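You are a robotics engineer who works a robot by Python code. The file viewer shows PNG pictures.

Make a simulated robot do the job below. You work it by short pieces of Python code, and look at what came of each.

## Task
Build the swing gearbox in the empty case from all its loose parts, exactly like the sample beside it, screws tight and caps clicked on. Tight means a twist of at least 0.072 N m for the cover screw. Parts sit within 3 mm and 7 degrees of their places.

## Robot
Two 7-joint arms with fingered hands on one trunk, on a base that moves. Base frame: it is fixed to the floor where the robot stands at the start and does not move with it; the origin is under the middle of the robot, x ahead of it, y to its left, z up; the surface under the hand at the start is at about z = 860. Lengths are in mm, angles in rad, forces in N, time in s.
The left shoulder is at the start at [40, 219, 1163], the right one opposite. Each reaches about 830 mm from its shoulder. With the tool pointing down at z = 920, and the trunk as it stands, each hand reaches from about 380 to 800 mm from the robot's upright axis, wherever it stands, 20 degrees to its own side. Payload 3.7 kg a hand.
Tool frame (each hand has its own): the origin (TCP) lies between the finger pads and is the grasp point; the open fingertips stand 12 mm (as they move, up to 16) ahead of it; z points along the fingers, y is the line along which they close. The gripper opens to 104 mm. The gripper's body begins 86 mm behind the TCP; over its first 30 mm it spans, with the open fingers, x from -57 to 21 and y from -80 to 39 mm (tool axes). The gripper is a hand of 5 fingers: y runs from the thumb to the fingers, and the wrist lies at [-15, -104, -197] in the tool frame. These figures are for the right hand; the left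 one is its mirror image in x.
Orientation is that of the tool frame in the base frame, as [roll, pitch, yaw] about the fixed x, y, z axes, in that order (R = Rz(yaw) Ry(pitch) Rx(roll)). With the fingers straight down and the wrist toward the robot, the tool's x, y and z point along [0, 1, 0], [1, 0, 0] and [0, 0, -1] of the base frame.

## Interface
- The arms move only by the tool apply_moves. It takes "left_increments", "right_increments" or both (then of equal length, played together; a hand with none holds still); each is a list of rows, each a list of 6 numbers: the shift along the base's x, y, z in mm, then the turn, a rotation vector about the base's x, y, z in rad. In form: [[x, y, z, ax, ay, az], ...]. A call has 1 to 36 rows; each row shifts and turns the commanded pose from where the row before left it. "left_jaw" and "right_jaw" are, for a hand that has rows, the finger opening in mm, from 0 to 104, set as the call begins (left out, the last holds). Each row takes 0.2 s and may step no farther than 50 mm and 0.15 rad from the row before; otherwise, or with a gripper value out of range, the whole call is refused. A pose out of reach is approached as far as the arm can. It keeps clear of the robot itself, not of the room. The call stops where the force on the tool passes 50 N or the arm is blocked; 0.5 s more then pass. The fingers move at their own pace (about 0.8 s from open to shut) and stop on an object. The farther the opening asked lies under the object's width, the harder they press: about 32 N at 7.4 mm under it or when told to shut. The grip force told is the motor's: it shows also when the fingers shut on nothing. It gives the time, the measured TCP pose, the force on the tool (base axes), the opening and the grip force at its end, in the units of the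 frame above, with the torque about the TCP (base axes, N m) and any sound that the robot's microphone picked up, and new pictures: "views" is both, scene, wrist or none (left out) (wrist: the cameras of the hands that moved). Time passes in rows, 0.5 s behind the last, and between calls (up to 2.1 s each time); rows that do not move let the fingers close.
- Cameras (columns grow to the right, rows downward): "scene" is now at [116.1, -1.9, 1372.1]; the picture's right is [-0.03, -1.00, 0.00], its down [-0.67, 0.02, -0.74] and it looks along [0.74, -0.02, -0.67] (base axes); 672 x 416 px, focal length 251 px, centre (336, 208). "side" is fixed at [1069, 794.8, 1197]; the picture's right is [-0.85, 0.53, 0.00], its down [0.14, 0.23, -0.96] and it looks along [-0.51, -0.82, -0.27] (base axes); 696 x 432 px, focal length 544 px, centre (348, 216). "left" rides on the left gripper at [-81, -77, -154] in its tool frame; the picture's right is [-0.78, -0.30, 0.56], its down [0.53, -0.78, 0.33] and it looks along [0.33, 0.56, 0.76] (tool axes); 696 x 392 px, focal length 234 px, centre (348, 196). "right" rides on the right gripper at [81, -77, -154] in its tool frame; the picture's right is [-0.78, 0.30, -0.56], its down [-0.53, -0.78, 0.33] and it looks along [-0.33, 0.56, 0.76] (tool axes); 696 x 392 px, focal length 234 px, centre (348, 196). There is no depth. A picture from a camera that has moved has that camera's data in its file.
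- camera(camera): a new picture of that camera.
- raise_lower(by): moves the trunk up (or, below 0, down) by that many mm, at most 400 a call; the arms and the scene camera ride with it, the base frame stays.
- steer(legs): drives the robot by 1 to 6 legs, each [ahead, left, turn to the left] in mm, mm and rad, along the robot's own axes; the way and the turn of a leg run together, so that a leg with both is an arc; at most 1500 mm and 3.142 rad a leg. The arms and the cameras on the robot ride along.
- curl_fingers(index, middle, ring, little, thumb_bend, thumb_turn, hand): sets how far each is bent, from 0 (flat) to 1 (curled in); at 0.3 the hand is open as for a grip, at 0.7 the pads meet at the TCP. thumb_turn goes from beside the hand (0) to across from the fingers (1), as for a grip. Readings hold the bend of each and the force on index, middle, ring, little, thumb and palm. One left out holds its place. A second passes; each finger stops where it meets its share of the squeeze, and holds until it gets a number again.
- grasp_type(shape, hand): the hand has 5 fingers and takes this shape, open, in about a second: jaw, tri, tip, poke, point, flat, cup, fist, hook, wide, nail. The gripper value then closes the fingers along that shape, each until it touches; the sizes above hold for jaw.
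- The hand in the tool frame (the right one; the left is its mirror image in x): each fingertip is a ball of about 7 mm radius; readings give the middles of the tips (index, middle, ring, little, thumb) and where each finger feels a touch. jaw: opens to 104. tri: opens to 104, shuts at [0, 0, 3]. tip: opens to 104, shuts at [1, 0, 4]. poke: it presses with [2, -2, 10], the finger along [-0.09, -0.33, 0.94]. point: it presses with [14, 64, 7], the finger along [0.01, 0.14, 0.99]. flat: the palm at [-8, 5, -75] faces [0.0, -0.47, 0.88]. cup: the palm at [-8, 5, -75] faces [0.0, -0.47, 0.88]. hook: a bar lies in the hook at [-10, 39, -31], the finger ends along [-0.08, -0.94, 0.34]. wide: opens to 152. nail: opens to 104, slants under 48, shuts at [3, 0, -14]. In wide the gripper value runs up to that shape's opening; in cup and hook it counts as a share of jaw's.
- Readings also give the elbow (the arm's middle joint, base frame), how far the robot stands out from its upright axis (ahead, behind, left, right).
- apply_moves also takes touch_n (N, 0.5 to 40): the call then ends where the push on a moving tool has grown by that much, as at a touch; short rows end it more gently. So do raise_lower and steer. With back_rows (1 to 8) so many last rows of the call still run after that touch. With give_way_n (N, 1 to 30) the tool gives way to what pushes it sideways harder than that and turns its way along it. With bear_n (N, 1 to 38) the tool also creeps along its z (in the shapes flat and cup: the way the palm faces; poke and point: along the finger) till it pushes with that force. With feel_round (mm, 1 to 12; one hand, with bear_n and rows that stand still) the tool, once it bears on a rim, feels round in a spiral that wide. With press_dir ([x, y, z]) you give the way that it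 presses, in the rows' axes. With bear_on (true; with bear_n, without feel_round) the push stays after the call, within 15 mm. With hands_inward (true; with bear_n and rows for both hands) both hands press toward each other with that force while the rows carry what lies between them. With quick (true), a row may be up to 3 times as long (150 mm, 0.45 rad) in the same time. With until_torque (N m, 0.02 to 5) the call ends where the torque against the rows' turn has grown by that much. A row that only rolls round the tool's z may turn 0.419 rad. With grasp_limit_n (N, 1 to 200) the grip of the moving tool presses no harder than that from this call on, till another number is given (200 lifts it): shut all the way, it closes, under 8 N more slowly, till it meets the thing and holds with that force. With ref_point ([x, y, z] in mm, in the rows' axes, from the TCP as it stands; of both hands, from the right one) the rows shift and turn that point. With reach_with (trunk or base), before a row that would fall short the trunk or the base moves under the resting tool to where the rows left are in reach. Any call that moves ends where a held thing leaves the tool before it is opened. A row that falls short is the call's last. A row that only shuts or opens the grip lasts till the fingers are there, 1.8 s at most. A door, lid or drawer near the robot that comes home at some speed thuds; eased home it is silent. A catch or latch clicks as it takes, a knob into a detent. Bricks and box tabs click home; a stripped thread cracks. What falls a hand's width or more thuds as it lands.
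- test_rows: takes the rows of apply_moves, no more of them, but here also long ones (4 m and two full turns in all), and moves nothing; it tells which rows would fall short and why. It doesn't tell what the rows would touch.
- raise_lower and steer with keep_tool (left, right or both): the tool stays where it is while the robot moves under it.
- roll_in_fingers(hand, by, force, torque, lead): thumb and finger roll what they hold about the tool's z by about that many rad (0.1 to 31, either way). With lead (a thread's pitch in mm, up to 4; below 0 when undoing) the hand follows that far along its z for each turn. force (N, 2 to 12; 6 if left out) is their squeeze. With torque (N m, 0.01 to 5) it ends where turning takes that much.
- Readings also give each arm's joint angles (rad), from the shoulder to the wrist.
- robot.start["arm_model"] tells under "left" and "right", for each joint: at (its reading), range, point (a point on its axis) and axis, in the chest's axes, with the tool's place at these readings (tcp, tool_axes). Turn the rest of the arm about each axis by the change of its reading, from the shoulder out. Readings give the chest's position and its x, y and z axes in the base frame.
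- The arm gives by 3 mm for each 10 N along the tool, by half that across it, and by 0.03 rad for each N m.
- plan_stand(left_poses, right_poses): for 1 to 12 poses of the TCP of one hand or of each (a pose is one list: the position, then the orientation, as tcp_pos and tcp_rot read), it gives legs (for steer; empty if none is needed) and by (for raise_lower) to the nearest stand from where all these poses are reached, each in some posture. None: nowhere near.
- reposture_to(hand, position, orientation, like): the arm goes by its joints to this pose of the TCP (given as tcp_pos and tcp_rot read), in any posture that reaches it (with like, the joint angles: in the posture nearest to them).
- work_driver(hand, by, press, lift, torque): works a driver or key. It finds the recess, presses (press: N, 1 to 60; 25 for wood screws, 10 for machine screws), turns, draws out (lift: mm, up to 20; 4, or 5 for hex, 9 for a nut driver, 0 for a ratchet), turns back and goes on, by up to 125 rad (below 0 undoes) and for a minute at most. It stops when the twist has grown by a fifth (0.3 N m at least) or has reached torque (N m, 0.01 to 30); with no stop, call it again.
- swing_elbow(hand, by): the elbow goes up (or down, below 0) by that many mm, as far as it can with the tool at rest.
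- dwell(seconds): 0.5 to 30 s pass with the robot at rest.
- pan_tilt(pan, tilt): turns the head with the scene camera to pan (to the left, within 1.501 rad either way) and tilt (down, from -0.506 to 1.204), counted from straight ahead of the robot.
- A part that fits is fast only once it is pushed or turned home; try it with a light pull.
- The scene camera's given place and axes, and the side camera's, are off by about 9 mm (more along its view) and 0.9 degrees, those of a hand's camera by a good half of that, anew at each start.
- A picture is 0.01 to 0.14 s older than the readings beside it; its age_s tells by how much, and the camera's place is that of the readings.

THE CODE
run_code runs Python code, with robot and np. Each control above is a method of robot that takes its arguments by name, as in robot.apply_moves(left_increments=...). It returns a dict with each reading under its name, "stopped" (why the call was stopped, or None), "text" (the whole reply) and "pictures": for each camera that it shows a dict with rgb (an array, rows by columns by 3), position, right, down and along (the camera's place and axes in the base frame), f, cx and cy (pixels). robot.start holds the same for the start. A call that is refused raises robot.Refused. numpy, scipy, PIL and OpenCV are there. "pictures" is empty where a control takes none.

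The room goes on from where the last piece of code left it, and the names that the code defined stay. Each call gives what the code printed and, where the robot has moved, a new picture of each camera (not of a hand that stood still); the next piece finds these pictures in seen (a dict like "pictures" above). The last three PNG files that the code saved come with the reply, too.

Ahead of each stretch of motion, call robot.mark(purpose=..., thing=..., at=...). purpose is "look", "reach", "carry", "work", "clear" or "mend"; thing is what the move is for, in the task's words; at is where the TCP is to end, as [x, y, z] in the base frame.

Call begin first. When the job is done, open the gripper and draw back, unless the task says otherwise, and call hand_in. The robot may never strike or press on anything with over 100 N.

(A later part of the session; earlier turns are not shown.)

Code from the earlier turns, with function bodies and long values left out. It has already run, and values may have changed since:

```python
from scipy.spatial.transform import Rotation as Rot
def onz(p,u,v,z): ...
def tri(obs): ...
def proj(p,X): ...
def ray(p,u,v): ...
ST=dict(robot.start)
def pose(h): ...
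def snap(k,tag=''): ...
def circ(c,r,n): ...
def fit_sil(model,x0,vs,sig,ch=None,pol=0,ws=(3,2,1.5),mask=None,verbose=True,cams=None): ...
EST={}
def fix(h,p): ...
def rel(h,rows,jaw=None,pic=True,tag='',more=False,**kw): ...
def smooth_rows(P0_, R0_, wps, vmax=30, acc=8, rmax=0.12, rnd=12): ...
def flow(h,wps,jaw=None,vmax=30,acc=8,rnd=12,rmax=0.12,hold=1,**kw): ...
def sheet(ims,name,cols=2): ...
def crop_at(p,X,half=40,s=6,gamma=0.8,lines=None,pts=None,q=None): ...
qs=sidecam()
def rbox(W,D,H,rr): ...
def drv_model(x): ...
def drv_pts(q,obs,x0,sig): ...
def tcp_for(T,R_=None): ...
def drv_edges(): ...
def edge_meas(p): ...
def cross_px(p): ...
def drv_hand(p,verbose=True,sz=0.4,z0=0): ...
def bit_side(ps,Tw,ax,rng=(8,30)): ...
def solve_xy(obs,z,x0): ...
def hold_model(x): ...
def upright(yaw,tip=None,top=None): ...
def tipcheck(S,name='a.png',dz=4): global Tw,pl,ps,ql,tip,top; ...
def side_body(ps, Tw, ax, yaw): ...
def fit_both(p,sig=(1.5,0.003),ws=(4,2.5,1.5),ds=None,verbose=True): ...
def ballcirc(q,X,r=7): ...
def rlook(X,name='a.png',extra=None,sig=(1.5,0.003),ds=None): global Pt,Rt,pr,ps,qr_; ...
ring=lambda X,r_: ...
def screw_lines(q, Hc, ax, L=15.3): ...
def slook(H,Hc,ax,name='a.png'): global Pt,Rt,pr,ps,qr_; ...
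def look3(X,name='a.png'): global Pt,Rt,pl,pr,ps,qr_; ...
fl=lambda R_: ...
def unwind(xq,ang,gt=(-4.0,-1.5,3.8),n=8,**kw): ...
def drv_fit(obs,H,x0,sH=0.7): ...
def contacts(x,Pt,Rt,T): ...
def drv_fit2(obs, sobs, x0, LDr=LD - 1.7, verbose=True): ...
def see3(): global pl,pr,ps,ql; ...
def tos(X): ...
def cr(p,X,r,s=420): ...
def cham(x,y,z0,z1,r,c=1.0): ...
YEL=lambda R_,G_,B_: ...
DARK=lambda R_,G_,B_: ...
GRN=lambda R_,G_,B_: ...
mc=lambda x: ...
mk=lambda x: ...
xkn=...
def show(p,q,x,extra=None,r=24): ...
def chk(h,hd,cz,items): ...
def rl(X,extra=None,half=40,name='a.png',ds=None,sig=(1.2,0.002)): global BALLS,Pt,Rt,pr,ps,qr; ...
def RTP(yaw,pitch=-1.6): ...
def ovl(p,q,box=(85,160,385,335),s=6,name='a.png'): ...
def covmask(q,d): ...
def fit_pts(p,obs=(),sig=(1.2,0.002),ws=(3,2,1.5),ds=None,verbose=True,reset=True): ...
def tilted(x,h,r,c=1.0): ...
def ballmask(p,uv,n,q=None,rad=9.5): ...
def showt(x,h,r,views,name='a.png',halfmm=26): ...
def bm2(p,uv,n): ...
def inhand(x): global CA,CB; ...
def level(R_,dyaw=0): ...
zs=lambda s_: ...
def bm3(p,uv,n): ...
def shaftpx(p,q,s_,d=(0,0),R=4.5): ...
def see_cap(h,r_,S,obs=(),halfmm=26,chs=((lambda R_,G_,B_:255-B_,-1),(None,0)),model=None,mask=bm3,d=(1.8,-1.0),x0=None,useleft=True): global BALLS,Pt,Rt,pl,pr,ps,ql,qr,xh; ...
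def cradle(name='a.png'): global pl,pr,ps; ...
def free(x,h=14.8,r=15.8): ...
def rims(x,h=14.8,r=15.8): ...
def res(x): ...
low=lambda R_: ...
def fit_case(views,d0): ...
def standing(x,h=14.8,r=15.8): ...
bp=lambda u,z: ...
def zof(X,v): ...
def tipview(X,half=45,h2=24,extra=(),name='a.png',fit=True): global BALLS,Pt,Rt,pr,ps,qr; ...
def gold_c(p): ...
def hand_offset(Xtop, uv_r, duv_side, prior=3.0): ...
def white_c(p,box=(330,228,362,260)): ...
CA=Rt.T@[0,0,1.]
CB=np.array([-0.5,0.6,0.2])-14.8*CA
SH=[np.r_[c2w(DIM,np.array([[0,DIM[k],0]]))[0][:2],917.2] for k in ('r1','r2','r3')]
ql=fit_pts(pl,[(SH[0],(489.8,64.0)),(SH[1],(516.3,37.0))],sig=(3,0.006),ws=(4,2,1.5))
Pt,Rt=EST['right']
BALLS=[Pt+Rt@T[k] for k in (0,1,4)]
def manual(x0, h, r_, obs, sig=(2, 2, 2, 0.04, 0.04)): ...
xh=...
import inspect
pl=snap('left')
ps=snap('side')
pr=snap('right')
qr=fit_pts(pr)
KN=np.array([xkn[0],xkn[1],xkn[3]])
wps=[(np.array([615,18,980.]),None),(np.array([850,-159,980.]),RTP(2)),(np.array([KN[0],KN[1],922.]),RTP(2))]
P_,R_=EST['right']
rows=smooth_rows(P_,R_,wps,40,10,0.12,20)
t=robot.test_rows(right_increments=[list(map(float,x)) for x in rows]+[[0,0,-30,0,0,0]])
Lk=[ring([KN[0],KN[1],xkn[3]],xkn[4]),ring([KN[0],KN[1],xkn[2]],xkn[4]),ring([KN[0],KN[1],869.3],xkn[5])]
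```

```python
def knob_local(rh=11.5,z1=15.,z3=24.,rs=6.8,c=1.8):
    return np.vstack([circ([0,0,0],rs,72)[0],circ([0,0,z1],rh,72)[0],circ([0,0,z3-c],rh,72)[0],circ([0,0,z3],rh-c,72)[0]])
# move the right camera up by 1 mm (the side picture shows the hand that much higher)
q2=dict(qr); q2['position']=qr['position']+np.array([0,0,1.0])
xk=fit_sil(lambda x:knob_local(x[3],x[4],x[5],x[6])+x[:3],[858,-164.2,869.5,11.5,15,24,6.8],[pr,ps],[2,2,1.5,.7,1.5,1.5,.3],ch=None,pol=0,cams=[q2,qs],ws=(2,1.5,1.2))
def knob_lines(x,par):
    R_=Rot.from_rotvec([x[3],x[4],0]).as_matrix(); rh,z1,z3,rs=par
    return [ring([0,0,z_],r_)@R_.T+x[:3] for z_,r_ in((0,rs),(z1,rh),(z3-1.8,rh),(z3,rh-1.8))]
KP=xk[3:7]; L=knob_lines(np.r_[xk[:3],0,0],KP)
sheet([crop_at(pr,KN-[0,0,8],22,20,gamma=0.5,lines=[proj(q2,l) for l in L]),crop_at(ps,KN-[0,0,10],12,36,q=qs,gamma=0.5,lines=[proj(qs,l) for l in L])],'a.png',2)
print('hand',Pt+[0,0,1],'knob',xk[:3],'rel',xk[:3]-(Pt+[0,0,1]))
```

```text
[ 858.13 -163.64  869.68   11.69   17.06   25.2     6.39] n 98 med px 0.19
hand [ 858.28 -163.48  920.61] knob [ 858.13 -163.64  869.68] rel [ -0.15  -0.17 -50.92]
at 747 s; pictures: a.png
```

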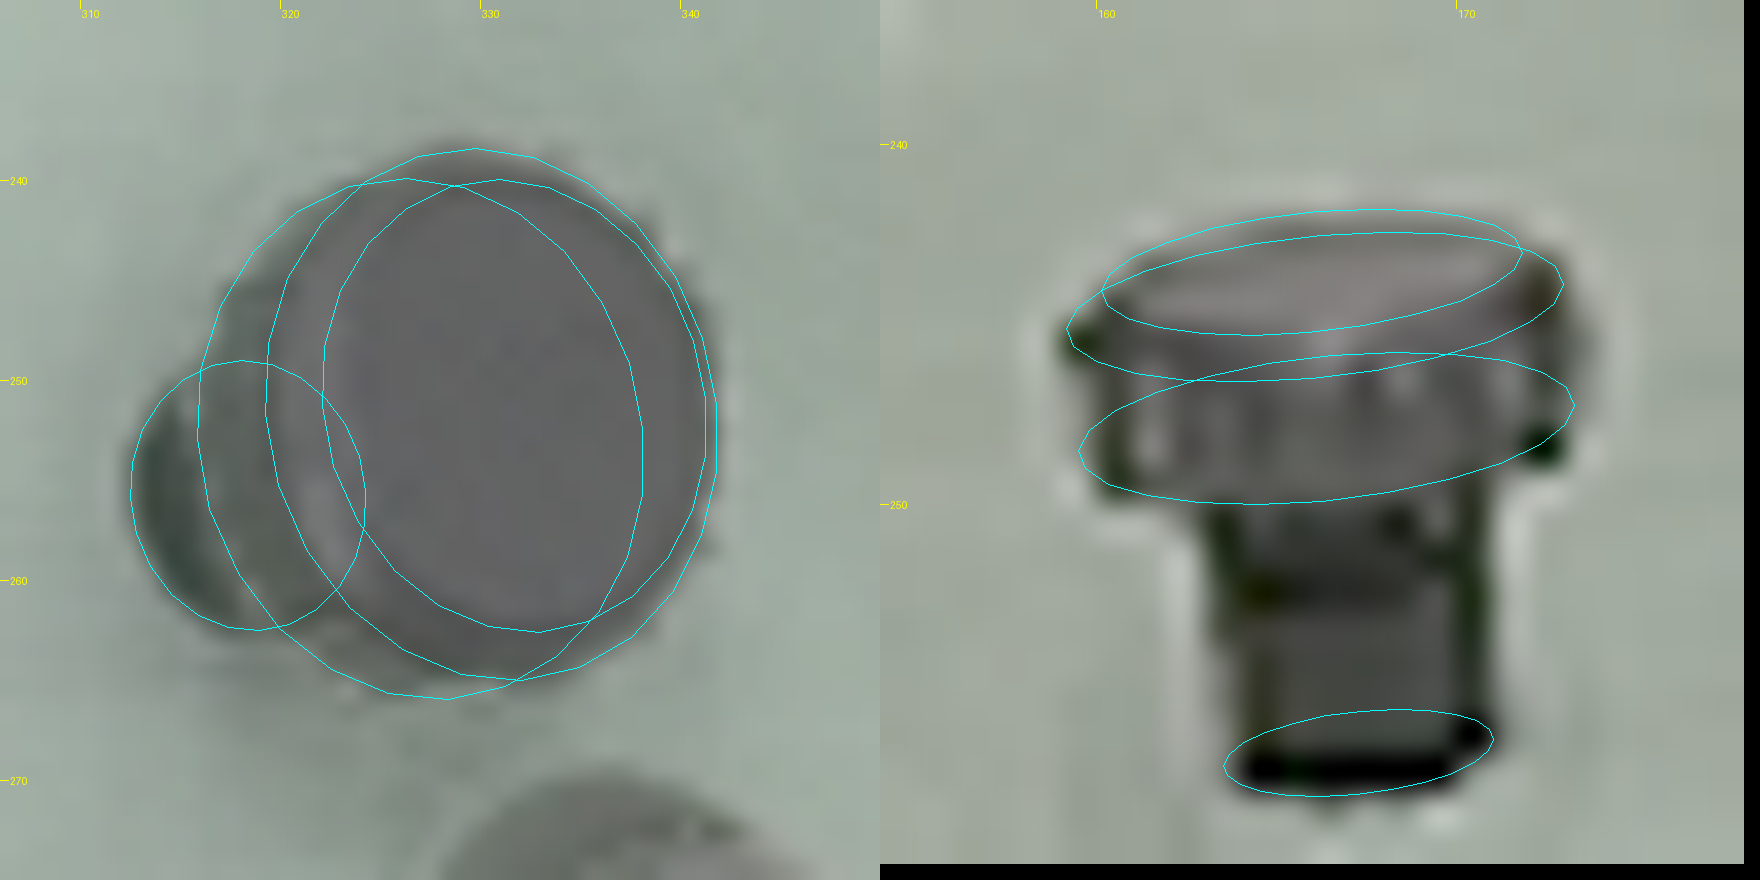

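```python
EST['right']=(Pt+[0,0,1],pose('right')[1])
G=np.array([xk[0]-0.2,xk[1]+0.5,893.0])
r=flow('right',[(G,RTP(2))],jaw=36,vmax=9,acc=3,pic=False)
L=knob_lines(np.r_[xk[:3],0,0],KP)
tipview(xk[:3]+[0,0,20],half=35,h2=20,extra=L,fit=True)
```

```text
rows 7
right t 748.9 stop None tcp [ 858.8 -163.2  892.3] rot [-0.26 -1.36  2.25] F [0.3, -0.1, 0.6] M [0.01, 0.01, -0.01] gap 36.7 grip 0.0 ff [0.0, 0.1, 0.0, 0.1, 0.0, 0.0] tips [9.8, 25.4, 4.2] [0.2, -26.8, 3.3]
   est [ 858.36 -163.17  892.65] [-0.12 -1.48  2.12] cmd [ 857.93 -163.14  893.  ]
view 534 n [0, 32] med 0.22 pts [] e [ 0.36 -0.3  -0.54] [ 0.07 -0.16 -1.61]
cam tcp [ 857.76 -163.57  892.47] balls rel [array([24.8, 10.8, -0.8]), array([25.4, -7.7, -0.8]), array([-27.1,  -0.7,  -1.2])]
at 749 s; pictures: scene, right, side, a.png
```

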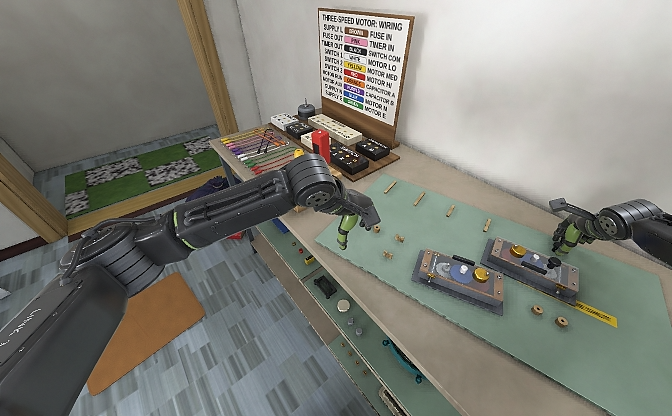

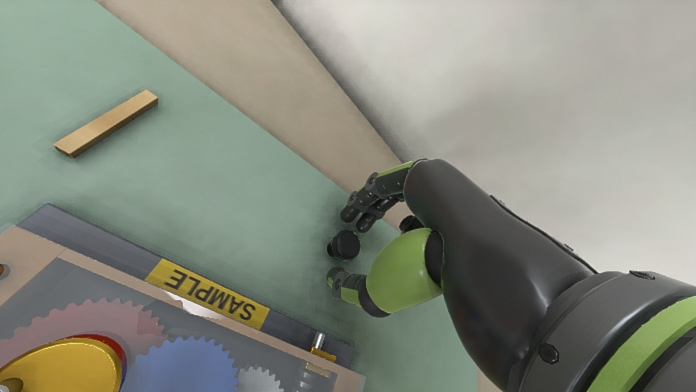

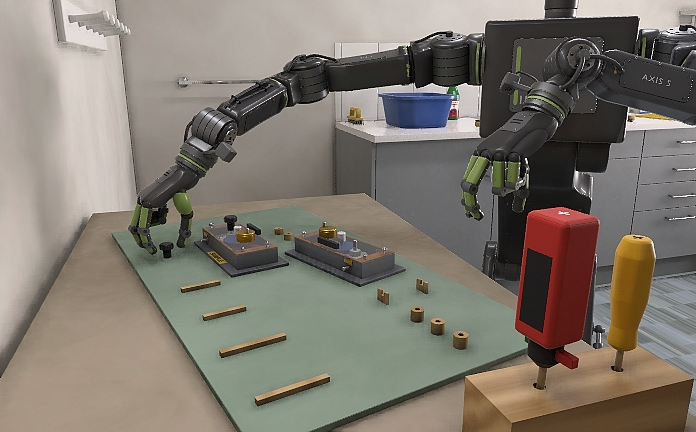

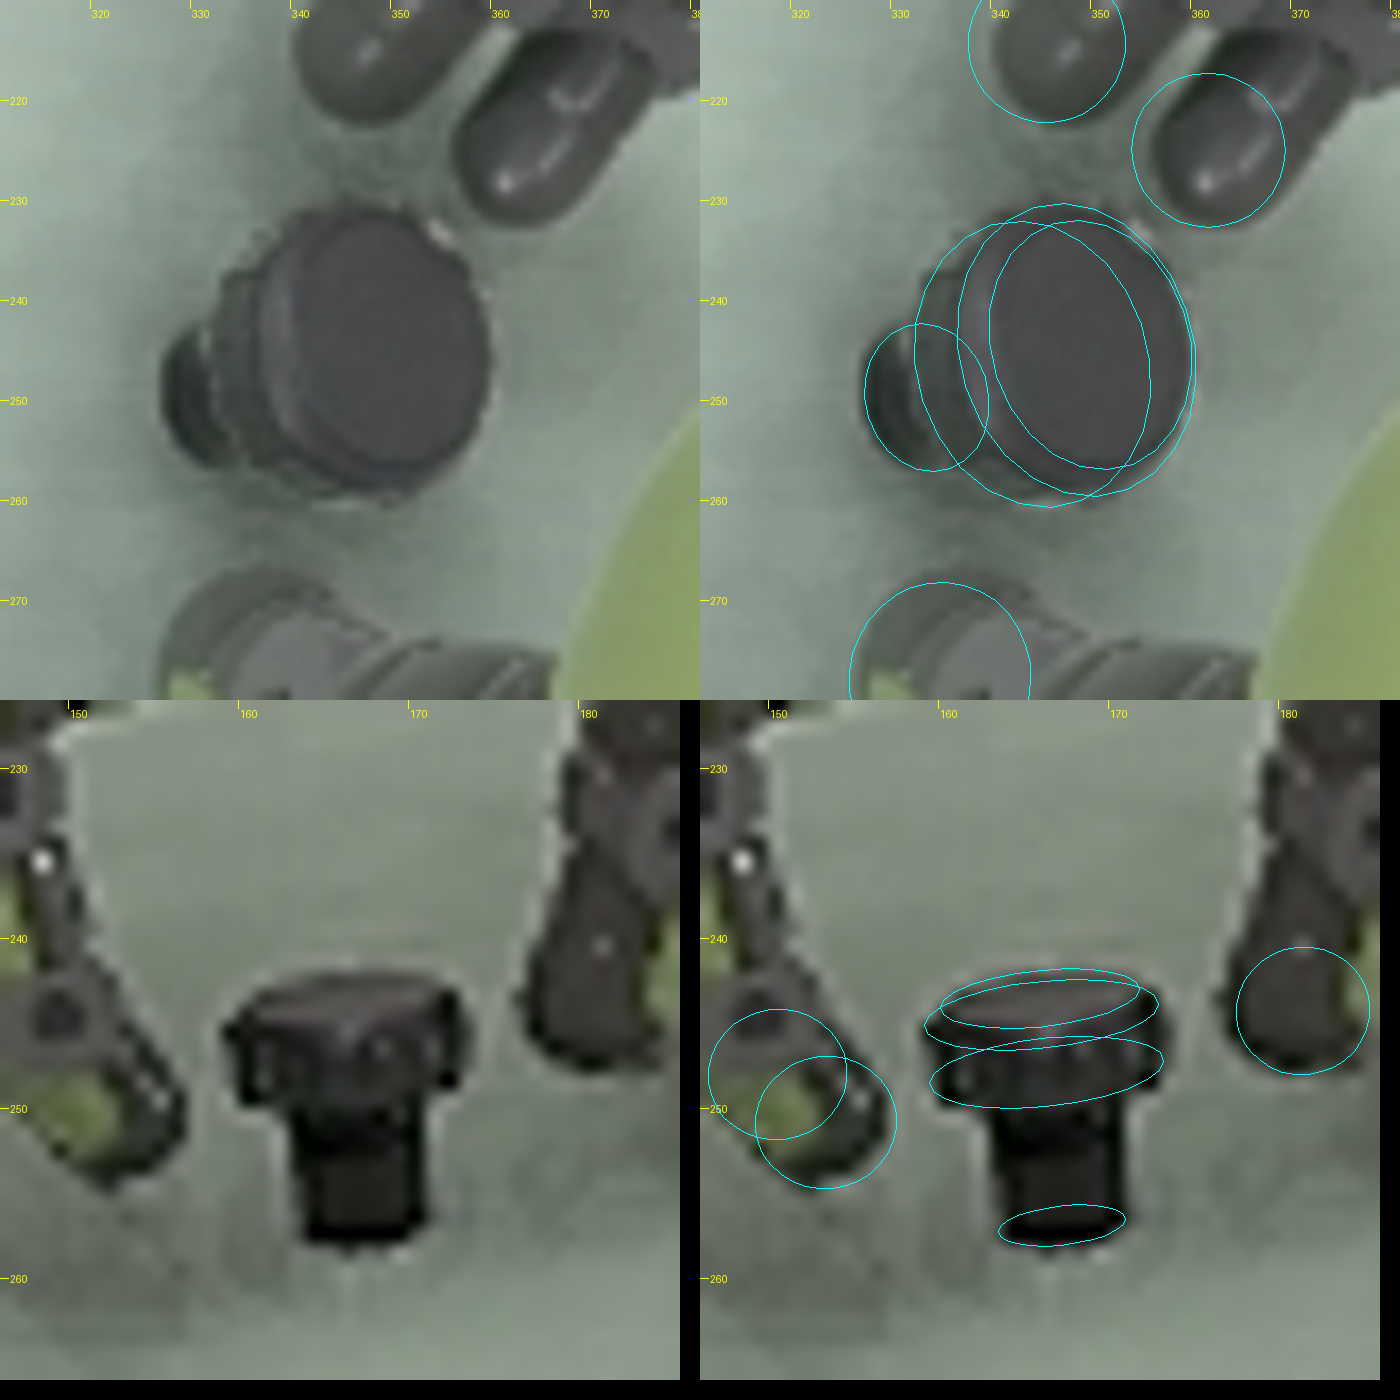

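```python
robot.mark(purpose='reach',thing='black knob',at=[858,-163.5,892.5])
r=rel('right',[[0,0,0]]*2,jaw=0,pic=False,grasp_limit_n=6,more=True)
tipview(xk[:3]+[0,0,20],half=35,h2=20,extra=L,fit=True)
```

```text
right t 750.4 stop None tcp [ 858.8 -163.3  892.6] rot [-0.26 -1.36  2.25] F [0.2, -0.5, 0.5] M [0.02, 0.03, -0.01] gap 18.5 grip 3.7 ff [2.0, 1.1, 0.0, 0.0, 3.0, 0.1] tips [9.1, 12.9, 4.2] [0.1, -19.8, 3.1]
  tips [[9.1, 12.9, 4.2], [-9.1, 13.2, 4.3], [-24.9, -7.6, -55.7], [-36.2, -8.5, -63.5], [0.1, -19.8, 3.1]] q [1.236, 1.222, -1.506, 1.093, 1.129, -0.735, 0.737]
  extra {'left_mean force': [0.13, -0.1, 0.2], 'right_mean force': [-0.03, 0.32, 0.18], 'right_touch': [[5.7, 9.7, 2.6], [-5.9, 8.2, 4.0], None, None, [0.1, -13.8, 2.9]]}
   est [ 858.58 -163.24  892.62] [-0.19 -1.42  2.19] cmd [ 858.36 -163.17  892.65]
view 536 n [0, 32] med 0.22 pts [] e [ 0.4  -0.2  -0.64] [ 0.15 -0.17 -1.61]
cam tcp [ 857.84 -163.57  892.59] balls rel [array([12.4,  9.6, -1. ]), array([13.3, -8.5, -1. ]), array([-20. ,  -0.6,  -0.7])]
at 750 s; pictures: scene, right, side, a.png
```

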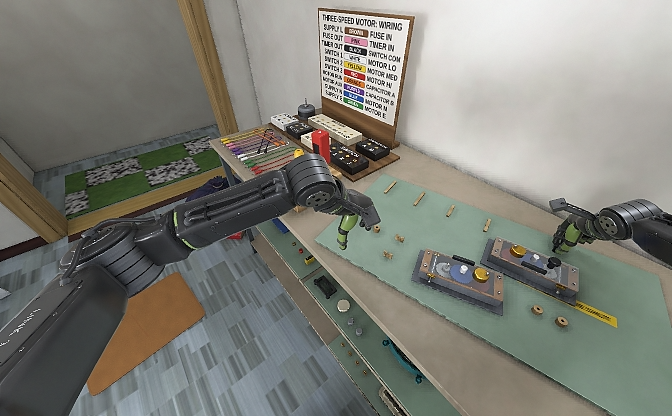

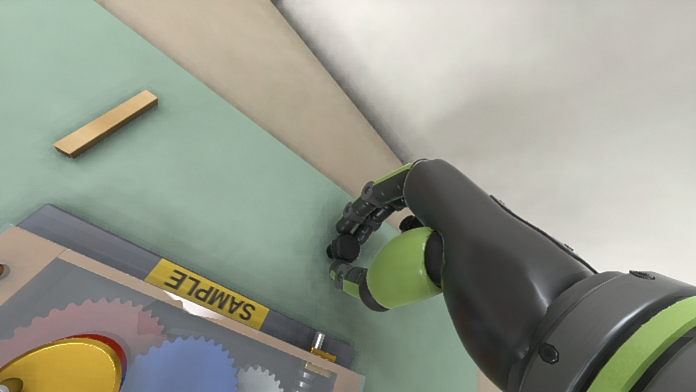

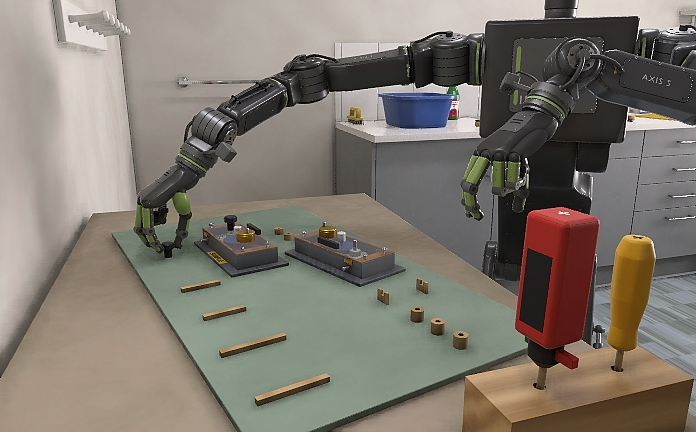

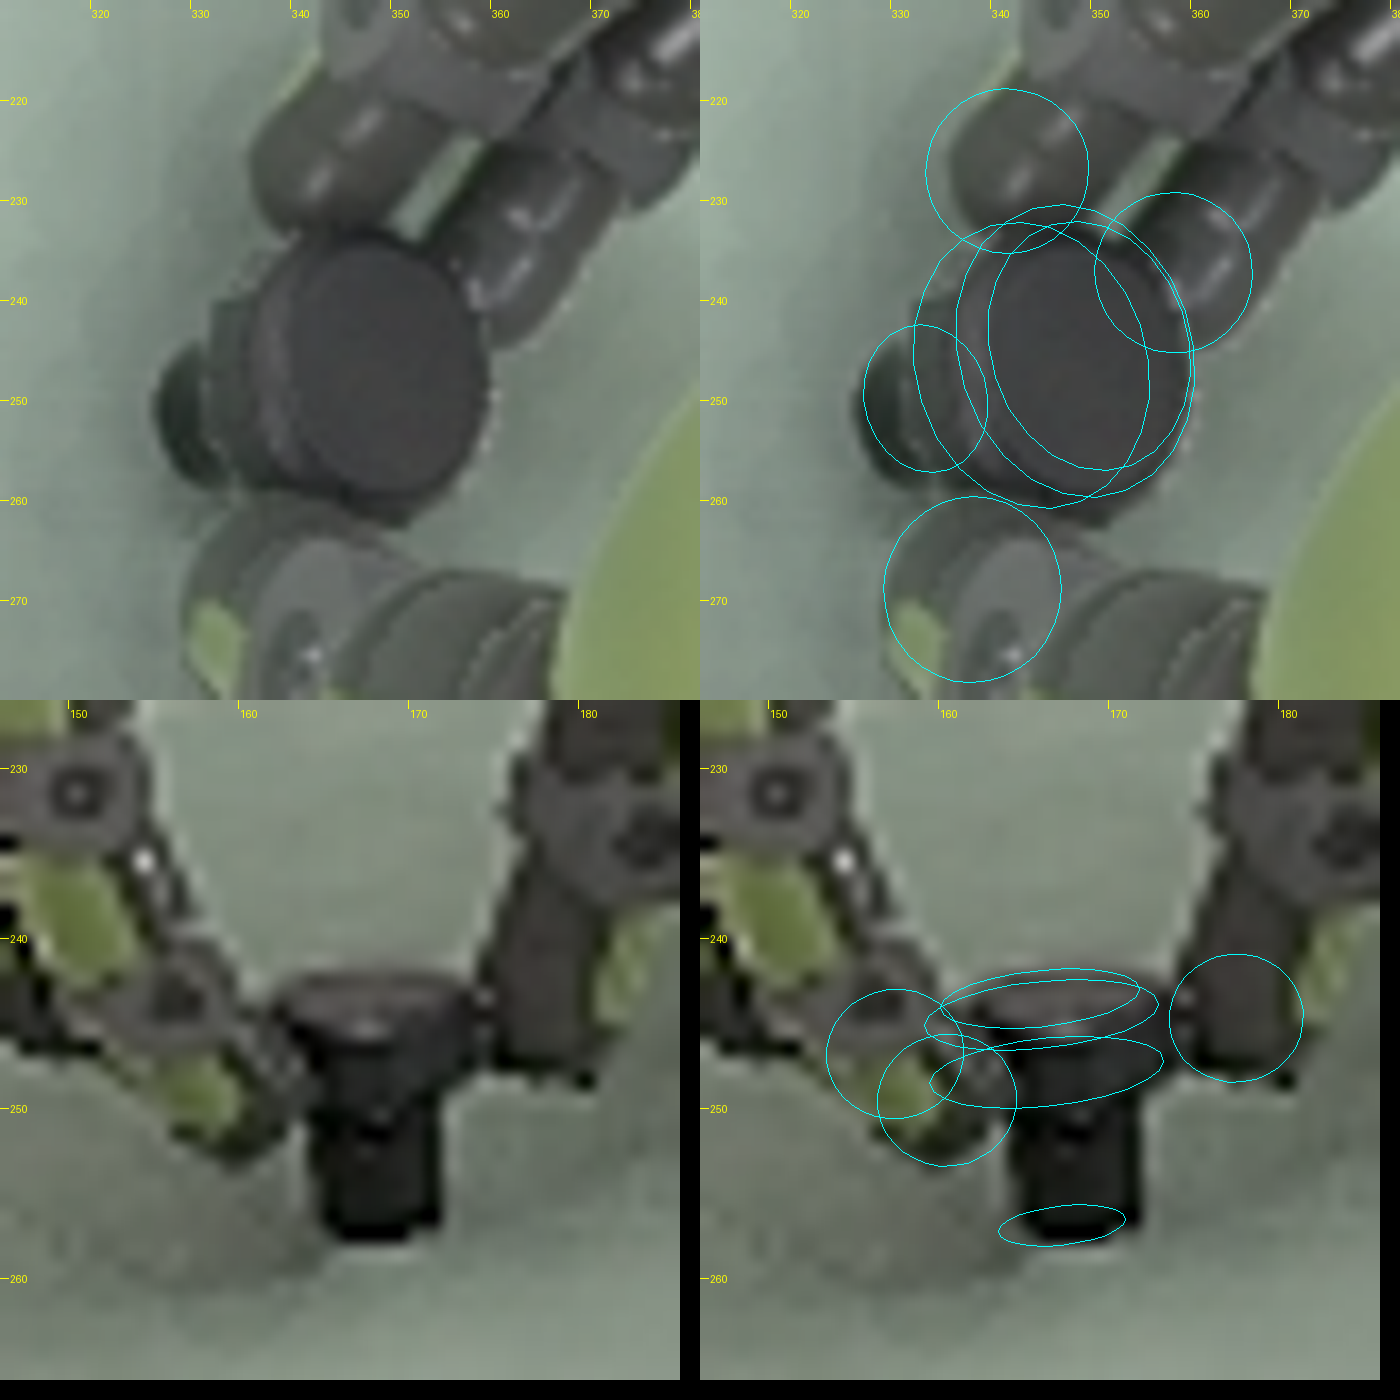

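```python
robot.mark(purpose='carry',thing='black knob',at=[601,59,950])
r=rel('right',[[0,0,3],[0,0,6],[0,0,9],[0,0,12]],pic=False)
tipview(xk[:3]+[-2,0,45],half=35,h2=20,extra=(),fit=True)
```

```text
right t 751.9 stop None tcp [ 858.  -163.9  923.7] rot [-0.26 -1.36  2.25] F [0.9, 1.2, 0.4] M [-0.02, 0.01, -0.01] gap 17.3 grip 4.2 ff [2.3, 1.9, 0.0, 0.1, 4.1, 0.0] tips [9.1, 12.9, 4.2] [0.1, -19.8, 3.1]
  extra {'right_touch': [[5.6, 8.6, 3.4], [-5.7, 8.1, 2.9], None, None, [0.2, -13.6, 3.3]]}
   est [ 858.29 -163.57  923.16] [-0.22 -1.39  2.22] cmd [ 858.58 -163.24  922.62]
view 538 n [0, 32] med 0.22 pts [] e [ 0.54  0.35 -0.75] [ 0.5  -0.28 -1.61]
cam tcp [ 857.93 -164.83  922.52] balls rel [array([14.5,  8.4,  3.9]), array([14.8, -9.7,  4.5]), array([-17.9,  -1.8,   4.2])]
at 752 s; pictures: scene, right, side, a.png
```

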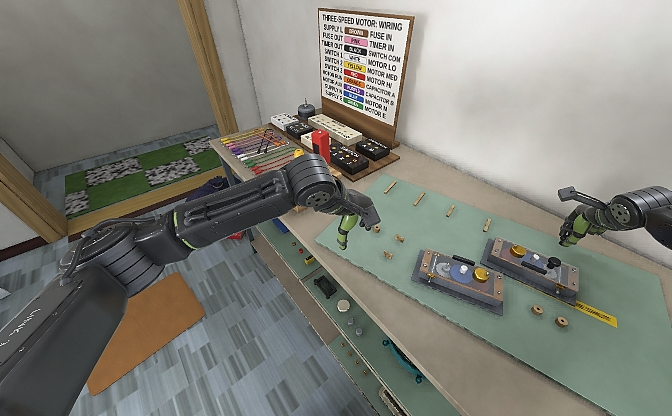

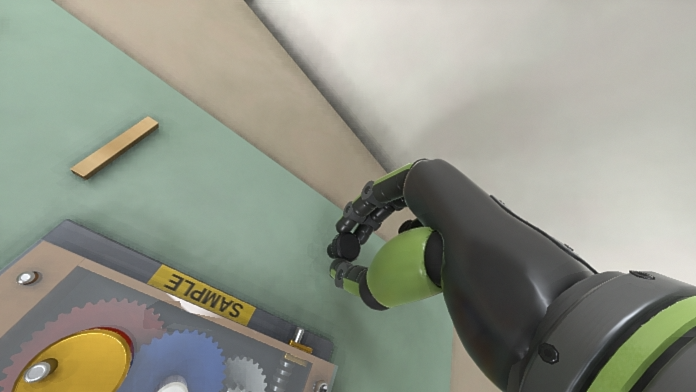

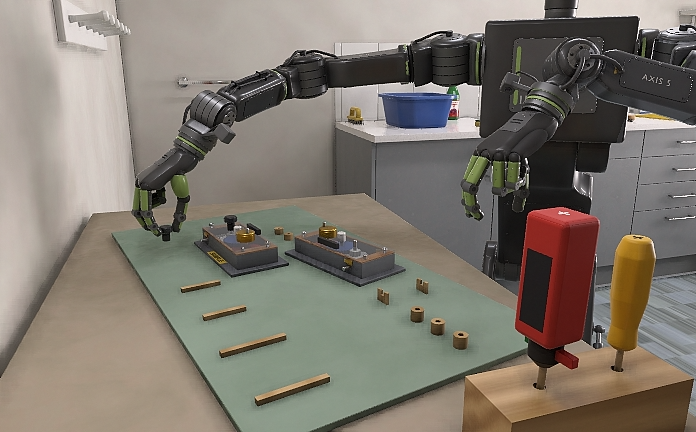

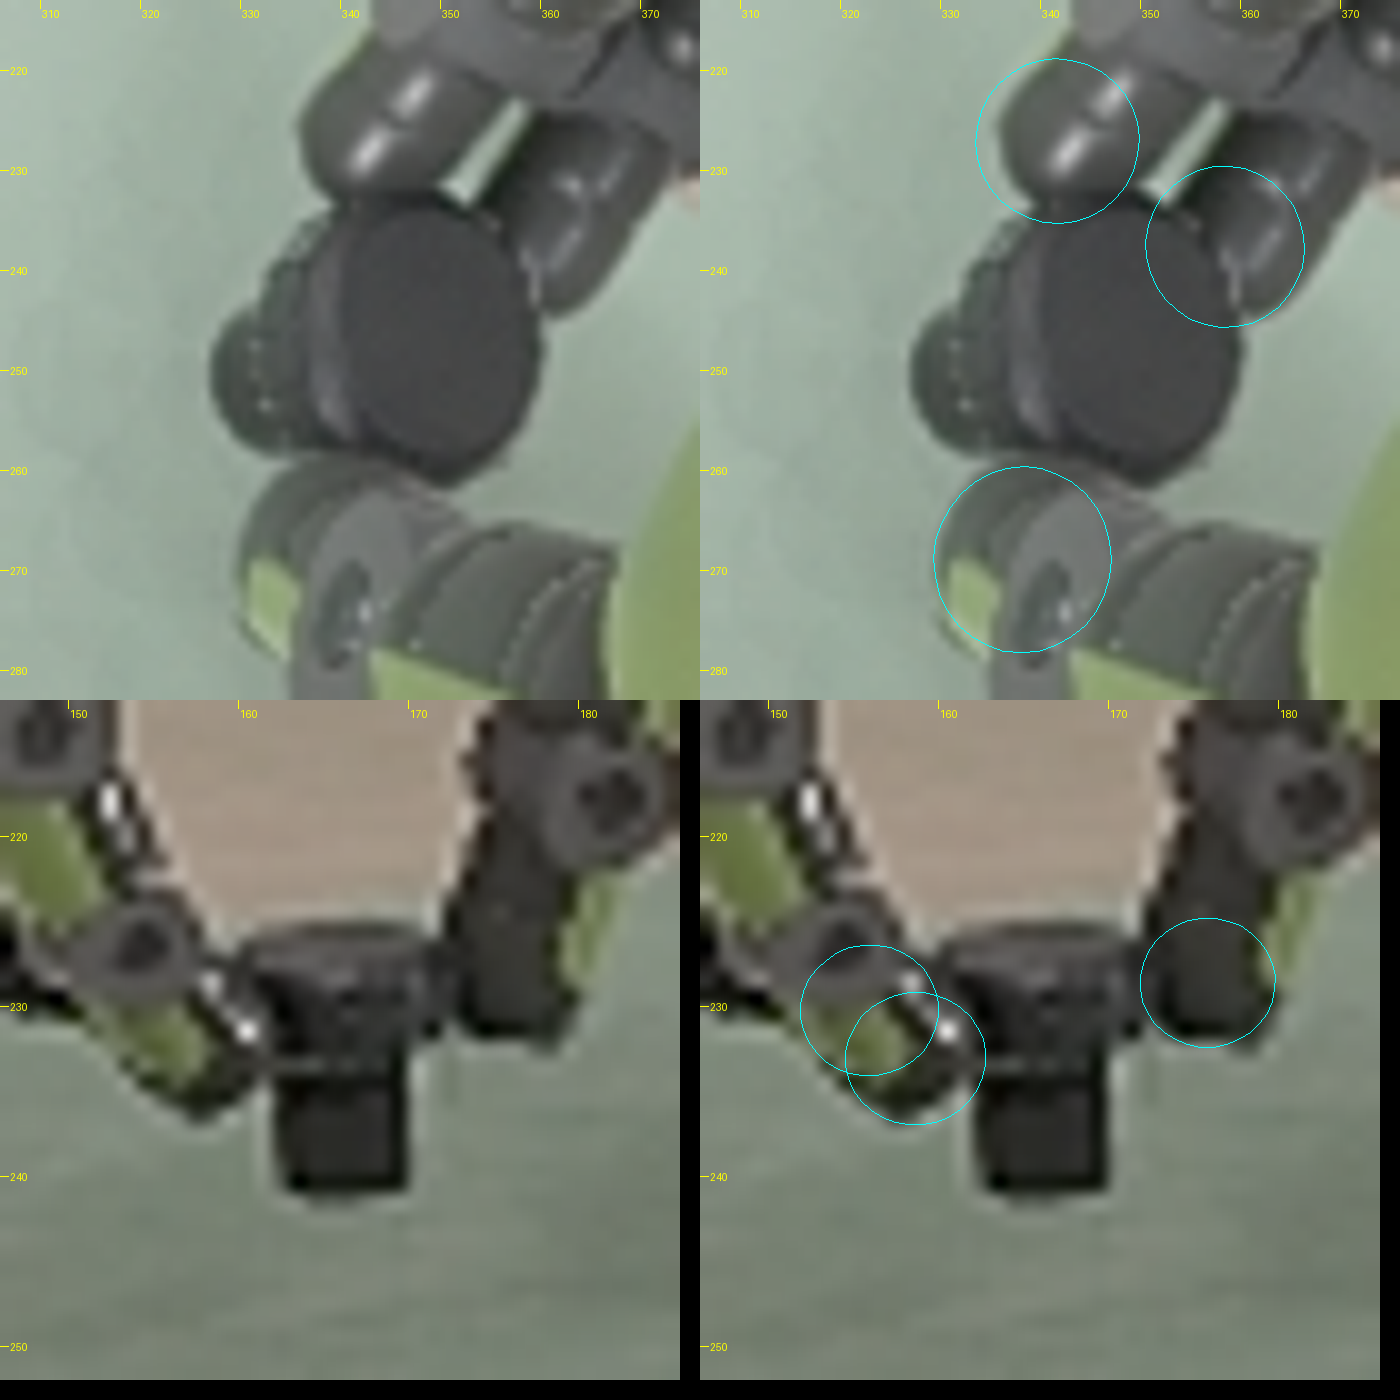

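```python
def knob_model(x):
    R_=Rot.from_rotvec([x[3],x[4],0]).as_matrix(); return knob_local(KP[0],KP[1],KP[2],KP[3]+0.2)@R_.T+x[:3]
q2=dict(qr); q2['position']=qr['position']+np.array([0.3,0,0.8]); BALLS=[b+[0.3,0,0.8] for b in BALLS]
def km(p,uv,n): return ballmask(p,uv,n,rad=8.3)
x=fit_sil(knob_model,[855.8,-164.8,900,0,0],[pr,ps],[2,2,1.5,.04,.04],ch=None,pol=0,cams=[q2,qs],ws=(2,1.5,1.2),mask=km); print(np.degrees(x[3:]))
EST['right']=(Pt+[0.3,0,0.8],Rt); inhand(x)
L=knob_lines(x,KP)
sheet([crop_at(pr,x[:3]+[0,0,12],24,18,gamma=0.5,lines=[proj(q2,l) for l in L]),crop_at(ps,x[:3]+[0,0,12],13,33,q=qs,gamma=0.5,lines=[proj(qs,l) for l in L])],'a.png',2)
```

```text
[ 857.33 -165.08  900.75   -0.01   -0.01] n 62 med px 0.16
[-0.51 -0.75]
in hand [-0.1  -1.47 22.54] [ 0.    0.01 -1.  ]
at 752 s; pictures: a.png
```

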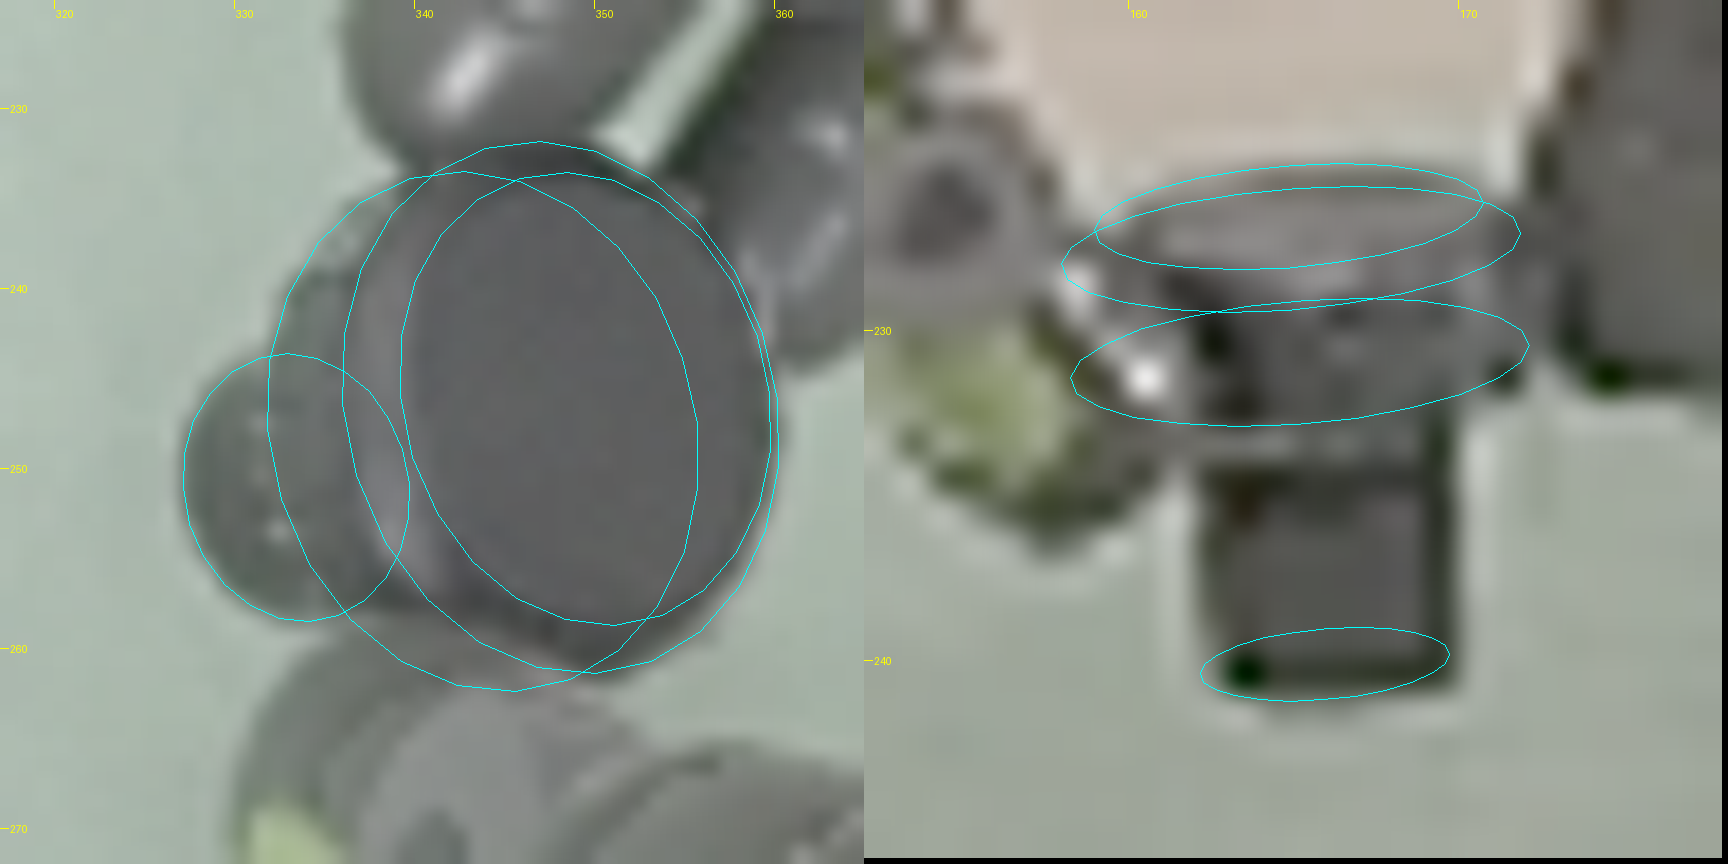

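```python
Rg=RTP(11,-1.2); G=SH[0]+[0,0,9.5]-Rg@CB; print(G)
EST['right']=(pose('right')[0]-[0.6,1.5,-0.3],pose('right')[1])
wps=[(np.array([850,-158,990.]),None),(G+[12,-10,985-G[2]],Rg),(G,Rg)]
robot.mark(purpose='carry',thing='black knob',at=[float(v) for v in G])
r=flow('right',wps,vmax=32,acc=7,rnd=20,pic=False)
def see_knob(S,x0=None):
    global pr,ps,pl,qr,Pt,Rt,BALLS,xh
    pr=snap('right'); ps=snap('side'); pl=snap('left'); qr=fit_pts(pr,verbose=False); fix('right',pr); Pt,Rt=EST['right']; T=np.array(ST['right_fingertips']); BALLS=[Pt+Rt@T[k] for k in (0,1,4)]
    a_=Rt@CA; x0=np.r_[Pt+Rt@CB,-a_[1],a_[0]] if x0 is None else x0; print('predicted',x0[:3]-S,np.degrees(x0[3:]))
    vs=[(pr,qr),(ps,qs),(pl,ql)]
    xh=fit_sil(knob_model,x0,[v[0] for v in vs],[2,2,2,.03,.03],ch=None,pol=0,cams=[v[1] for v in vs],ws=(2,1.5),mask=bm3,verbose=False); print('   fit',xh[:3]-S,np.degrees(xh[3:5]))
    show_knob(xh,S,vs)
def show_knob(x,S,vs,halfmm=28):
    L=knob_lines(x,KP)+[ring(S,2.9)]; ims=[]
    for p,q in vs:
        X=x[:3]+[0,0,4]; hh=max(10,int(halfmm*p['f']/((X-q['position'])@q['along']))); ims.append(crop_at(p,X,hh,max(2,620//(2*hh)),q=q,gamma=0.6,lines=[proj(q,l) for l in L]))
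    sheet(ims,'a.png',3)
see_knob(SH[0])
```

```text
[601.58  59.36 949.26]
rows 18
right t 755.7 stop None tcp [602.2  61.8 950.4] rot [ 0.37 -1.44 10.89] F [-0.1, 0.1, -0.2] M [0.03, 0.0, 0.04] gap 17.3 grip 4.4 ff [3.0, 1.6, 0.0, 0.1, 4.3, 0.0] tips [9.1, 12.9, 4.2] [0.2, -18.8, 3.0]
  extra {'right_touch': [[7.1, 9.1, 4.4], [-6.1, 7.8, 3.9], None, None, [1.0, -12.4, 3.3]]}
   est [601.89  60.58 949.83] [ 0.24 -1.32 10.95] cmd [601.58  59.36 949.26]
fix right [601.23  60.5  950.25] [ 0.37 -1.33 10.71]
predicted [-0.31  1.25 10.49] [ 0.11 -0.65]
   fit [0.03 1.3  9.43] [ 0.19 -0.71]
at 756 s; pictures: scene, right, side, a.png
```

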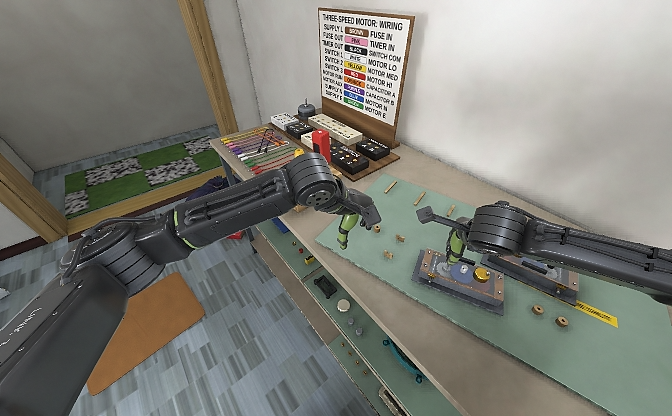

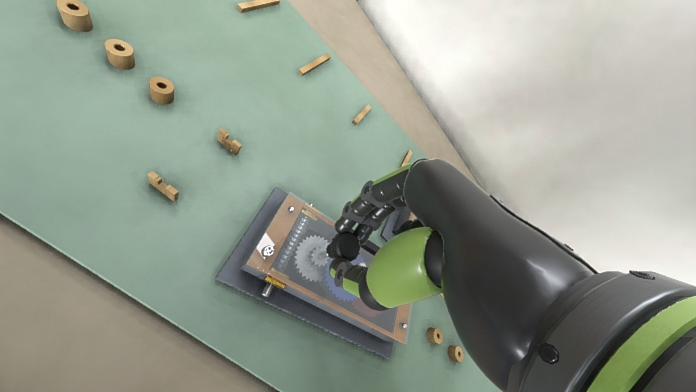

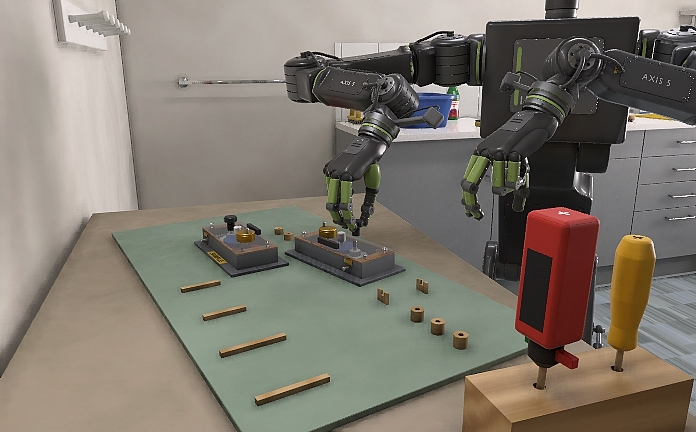

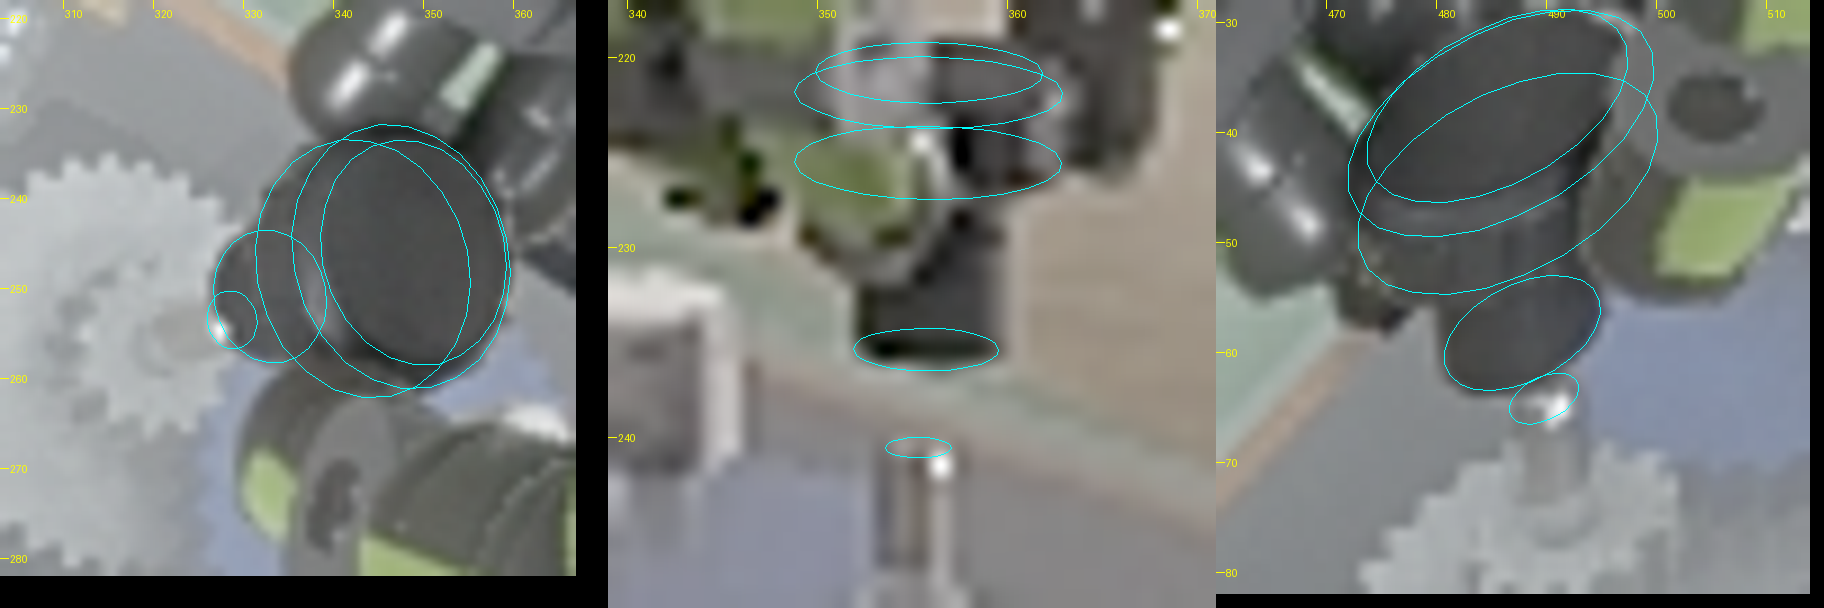

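```python
robot.mark(purpose='carry',thing='black knob',at=[601.2,59.2,932])
r=rel('right',[[-0.05,-0.45,-3.0],[-0.05,-0.45,-3.0],[0,0,0]],pic=False)
see_knob(SH[0])
```

```text
right t 756.6 stop None tcp [602.5  60.3 944.2] rot [ 0.36 -1.33 10.89] F [0.0, -0.3, 0.1] M [0.01, -0.03, -0.01] gap 17.2 grip 4.0 ff [2.7, 1.4, 0.1, 0.1, 4.3, 0.0] tips [9.1, 12.9, 4.2] [0.2, -18.8, 3.0]
  extra {'right_touch': [[6.8, 9.1, 4.4], [-5.9, 8.0, 3.0], None, None, [1.2, -12.9, 2.4]]}
   est [601.81  59.95 944.23] [ 0.36 -1.33 10.8 ] cmd [601.13  59.6  944.25]
fix right [601.76  58.52 944.3 ] [ 0.24 -1.32 10.73]
predicted [ 0.23 -0.78  4.53] [-0.01 -0.64]
   fit [ 0.36 -0.38  4.42] [ 0.04 -0.68]
at 757 s; pictures: scene, right, side, a.png
```

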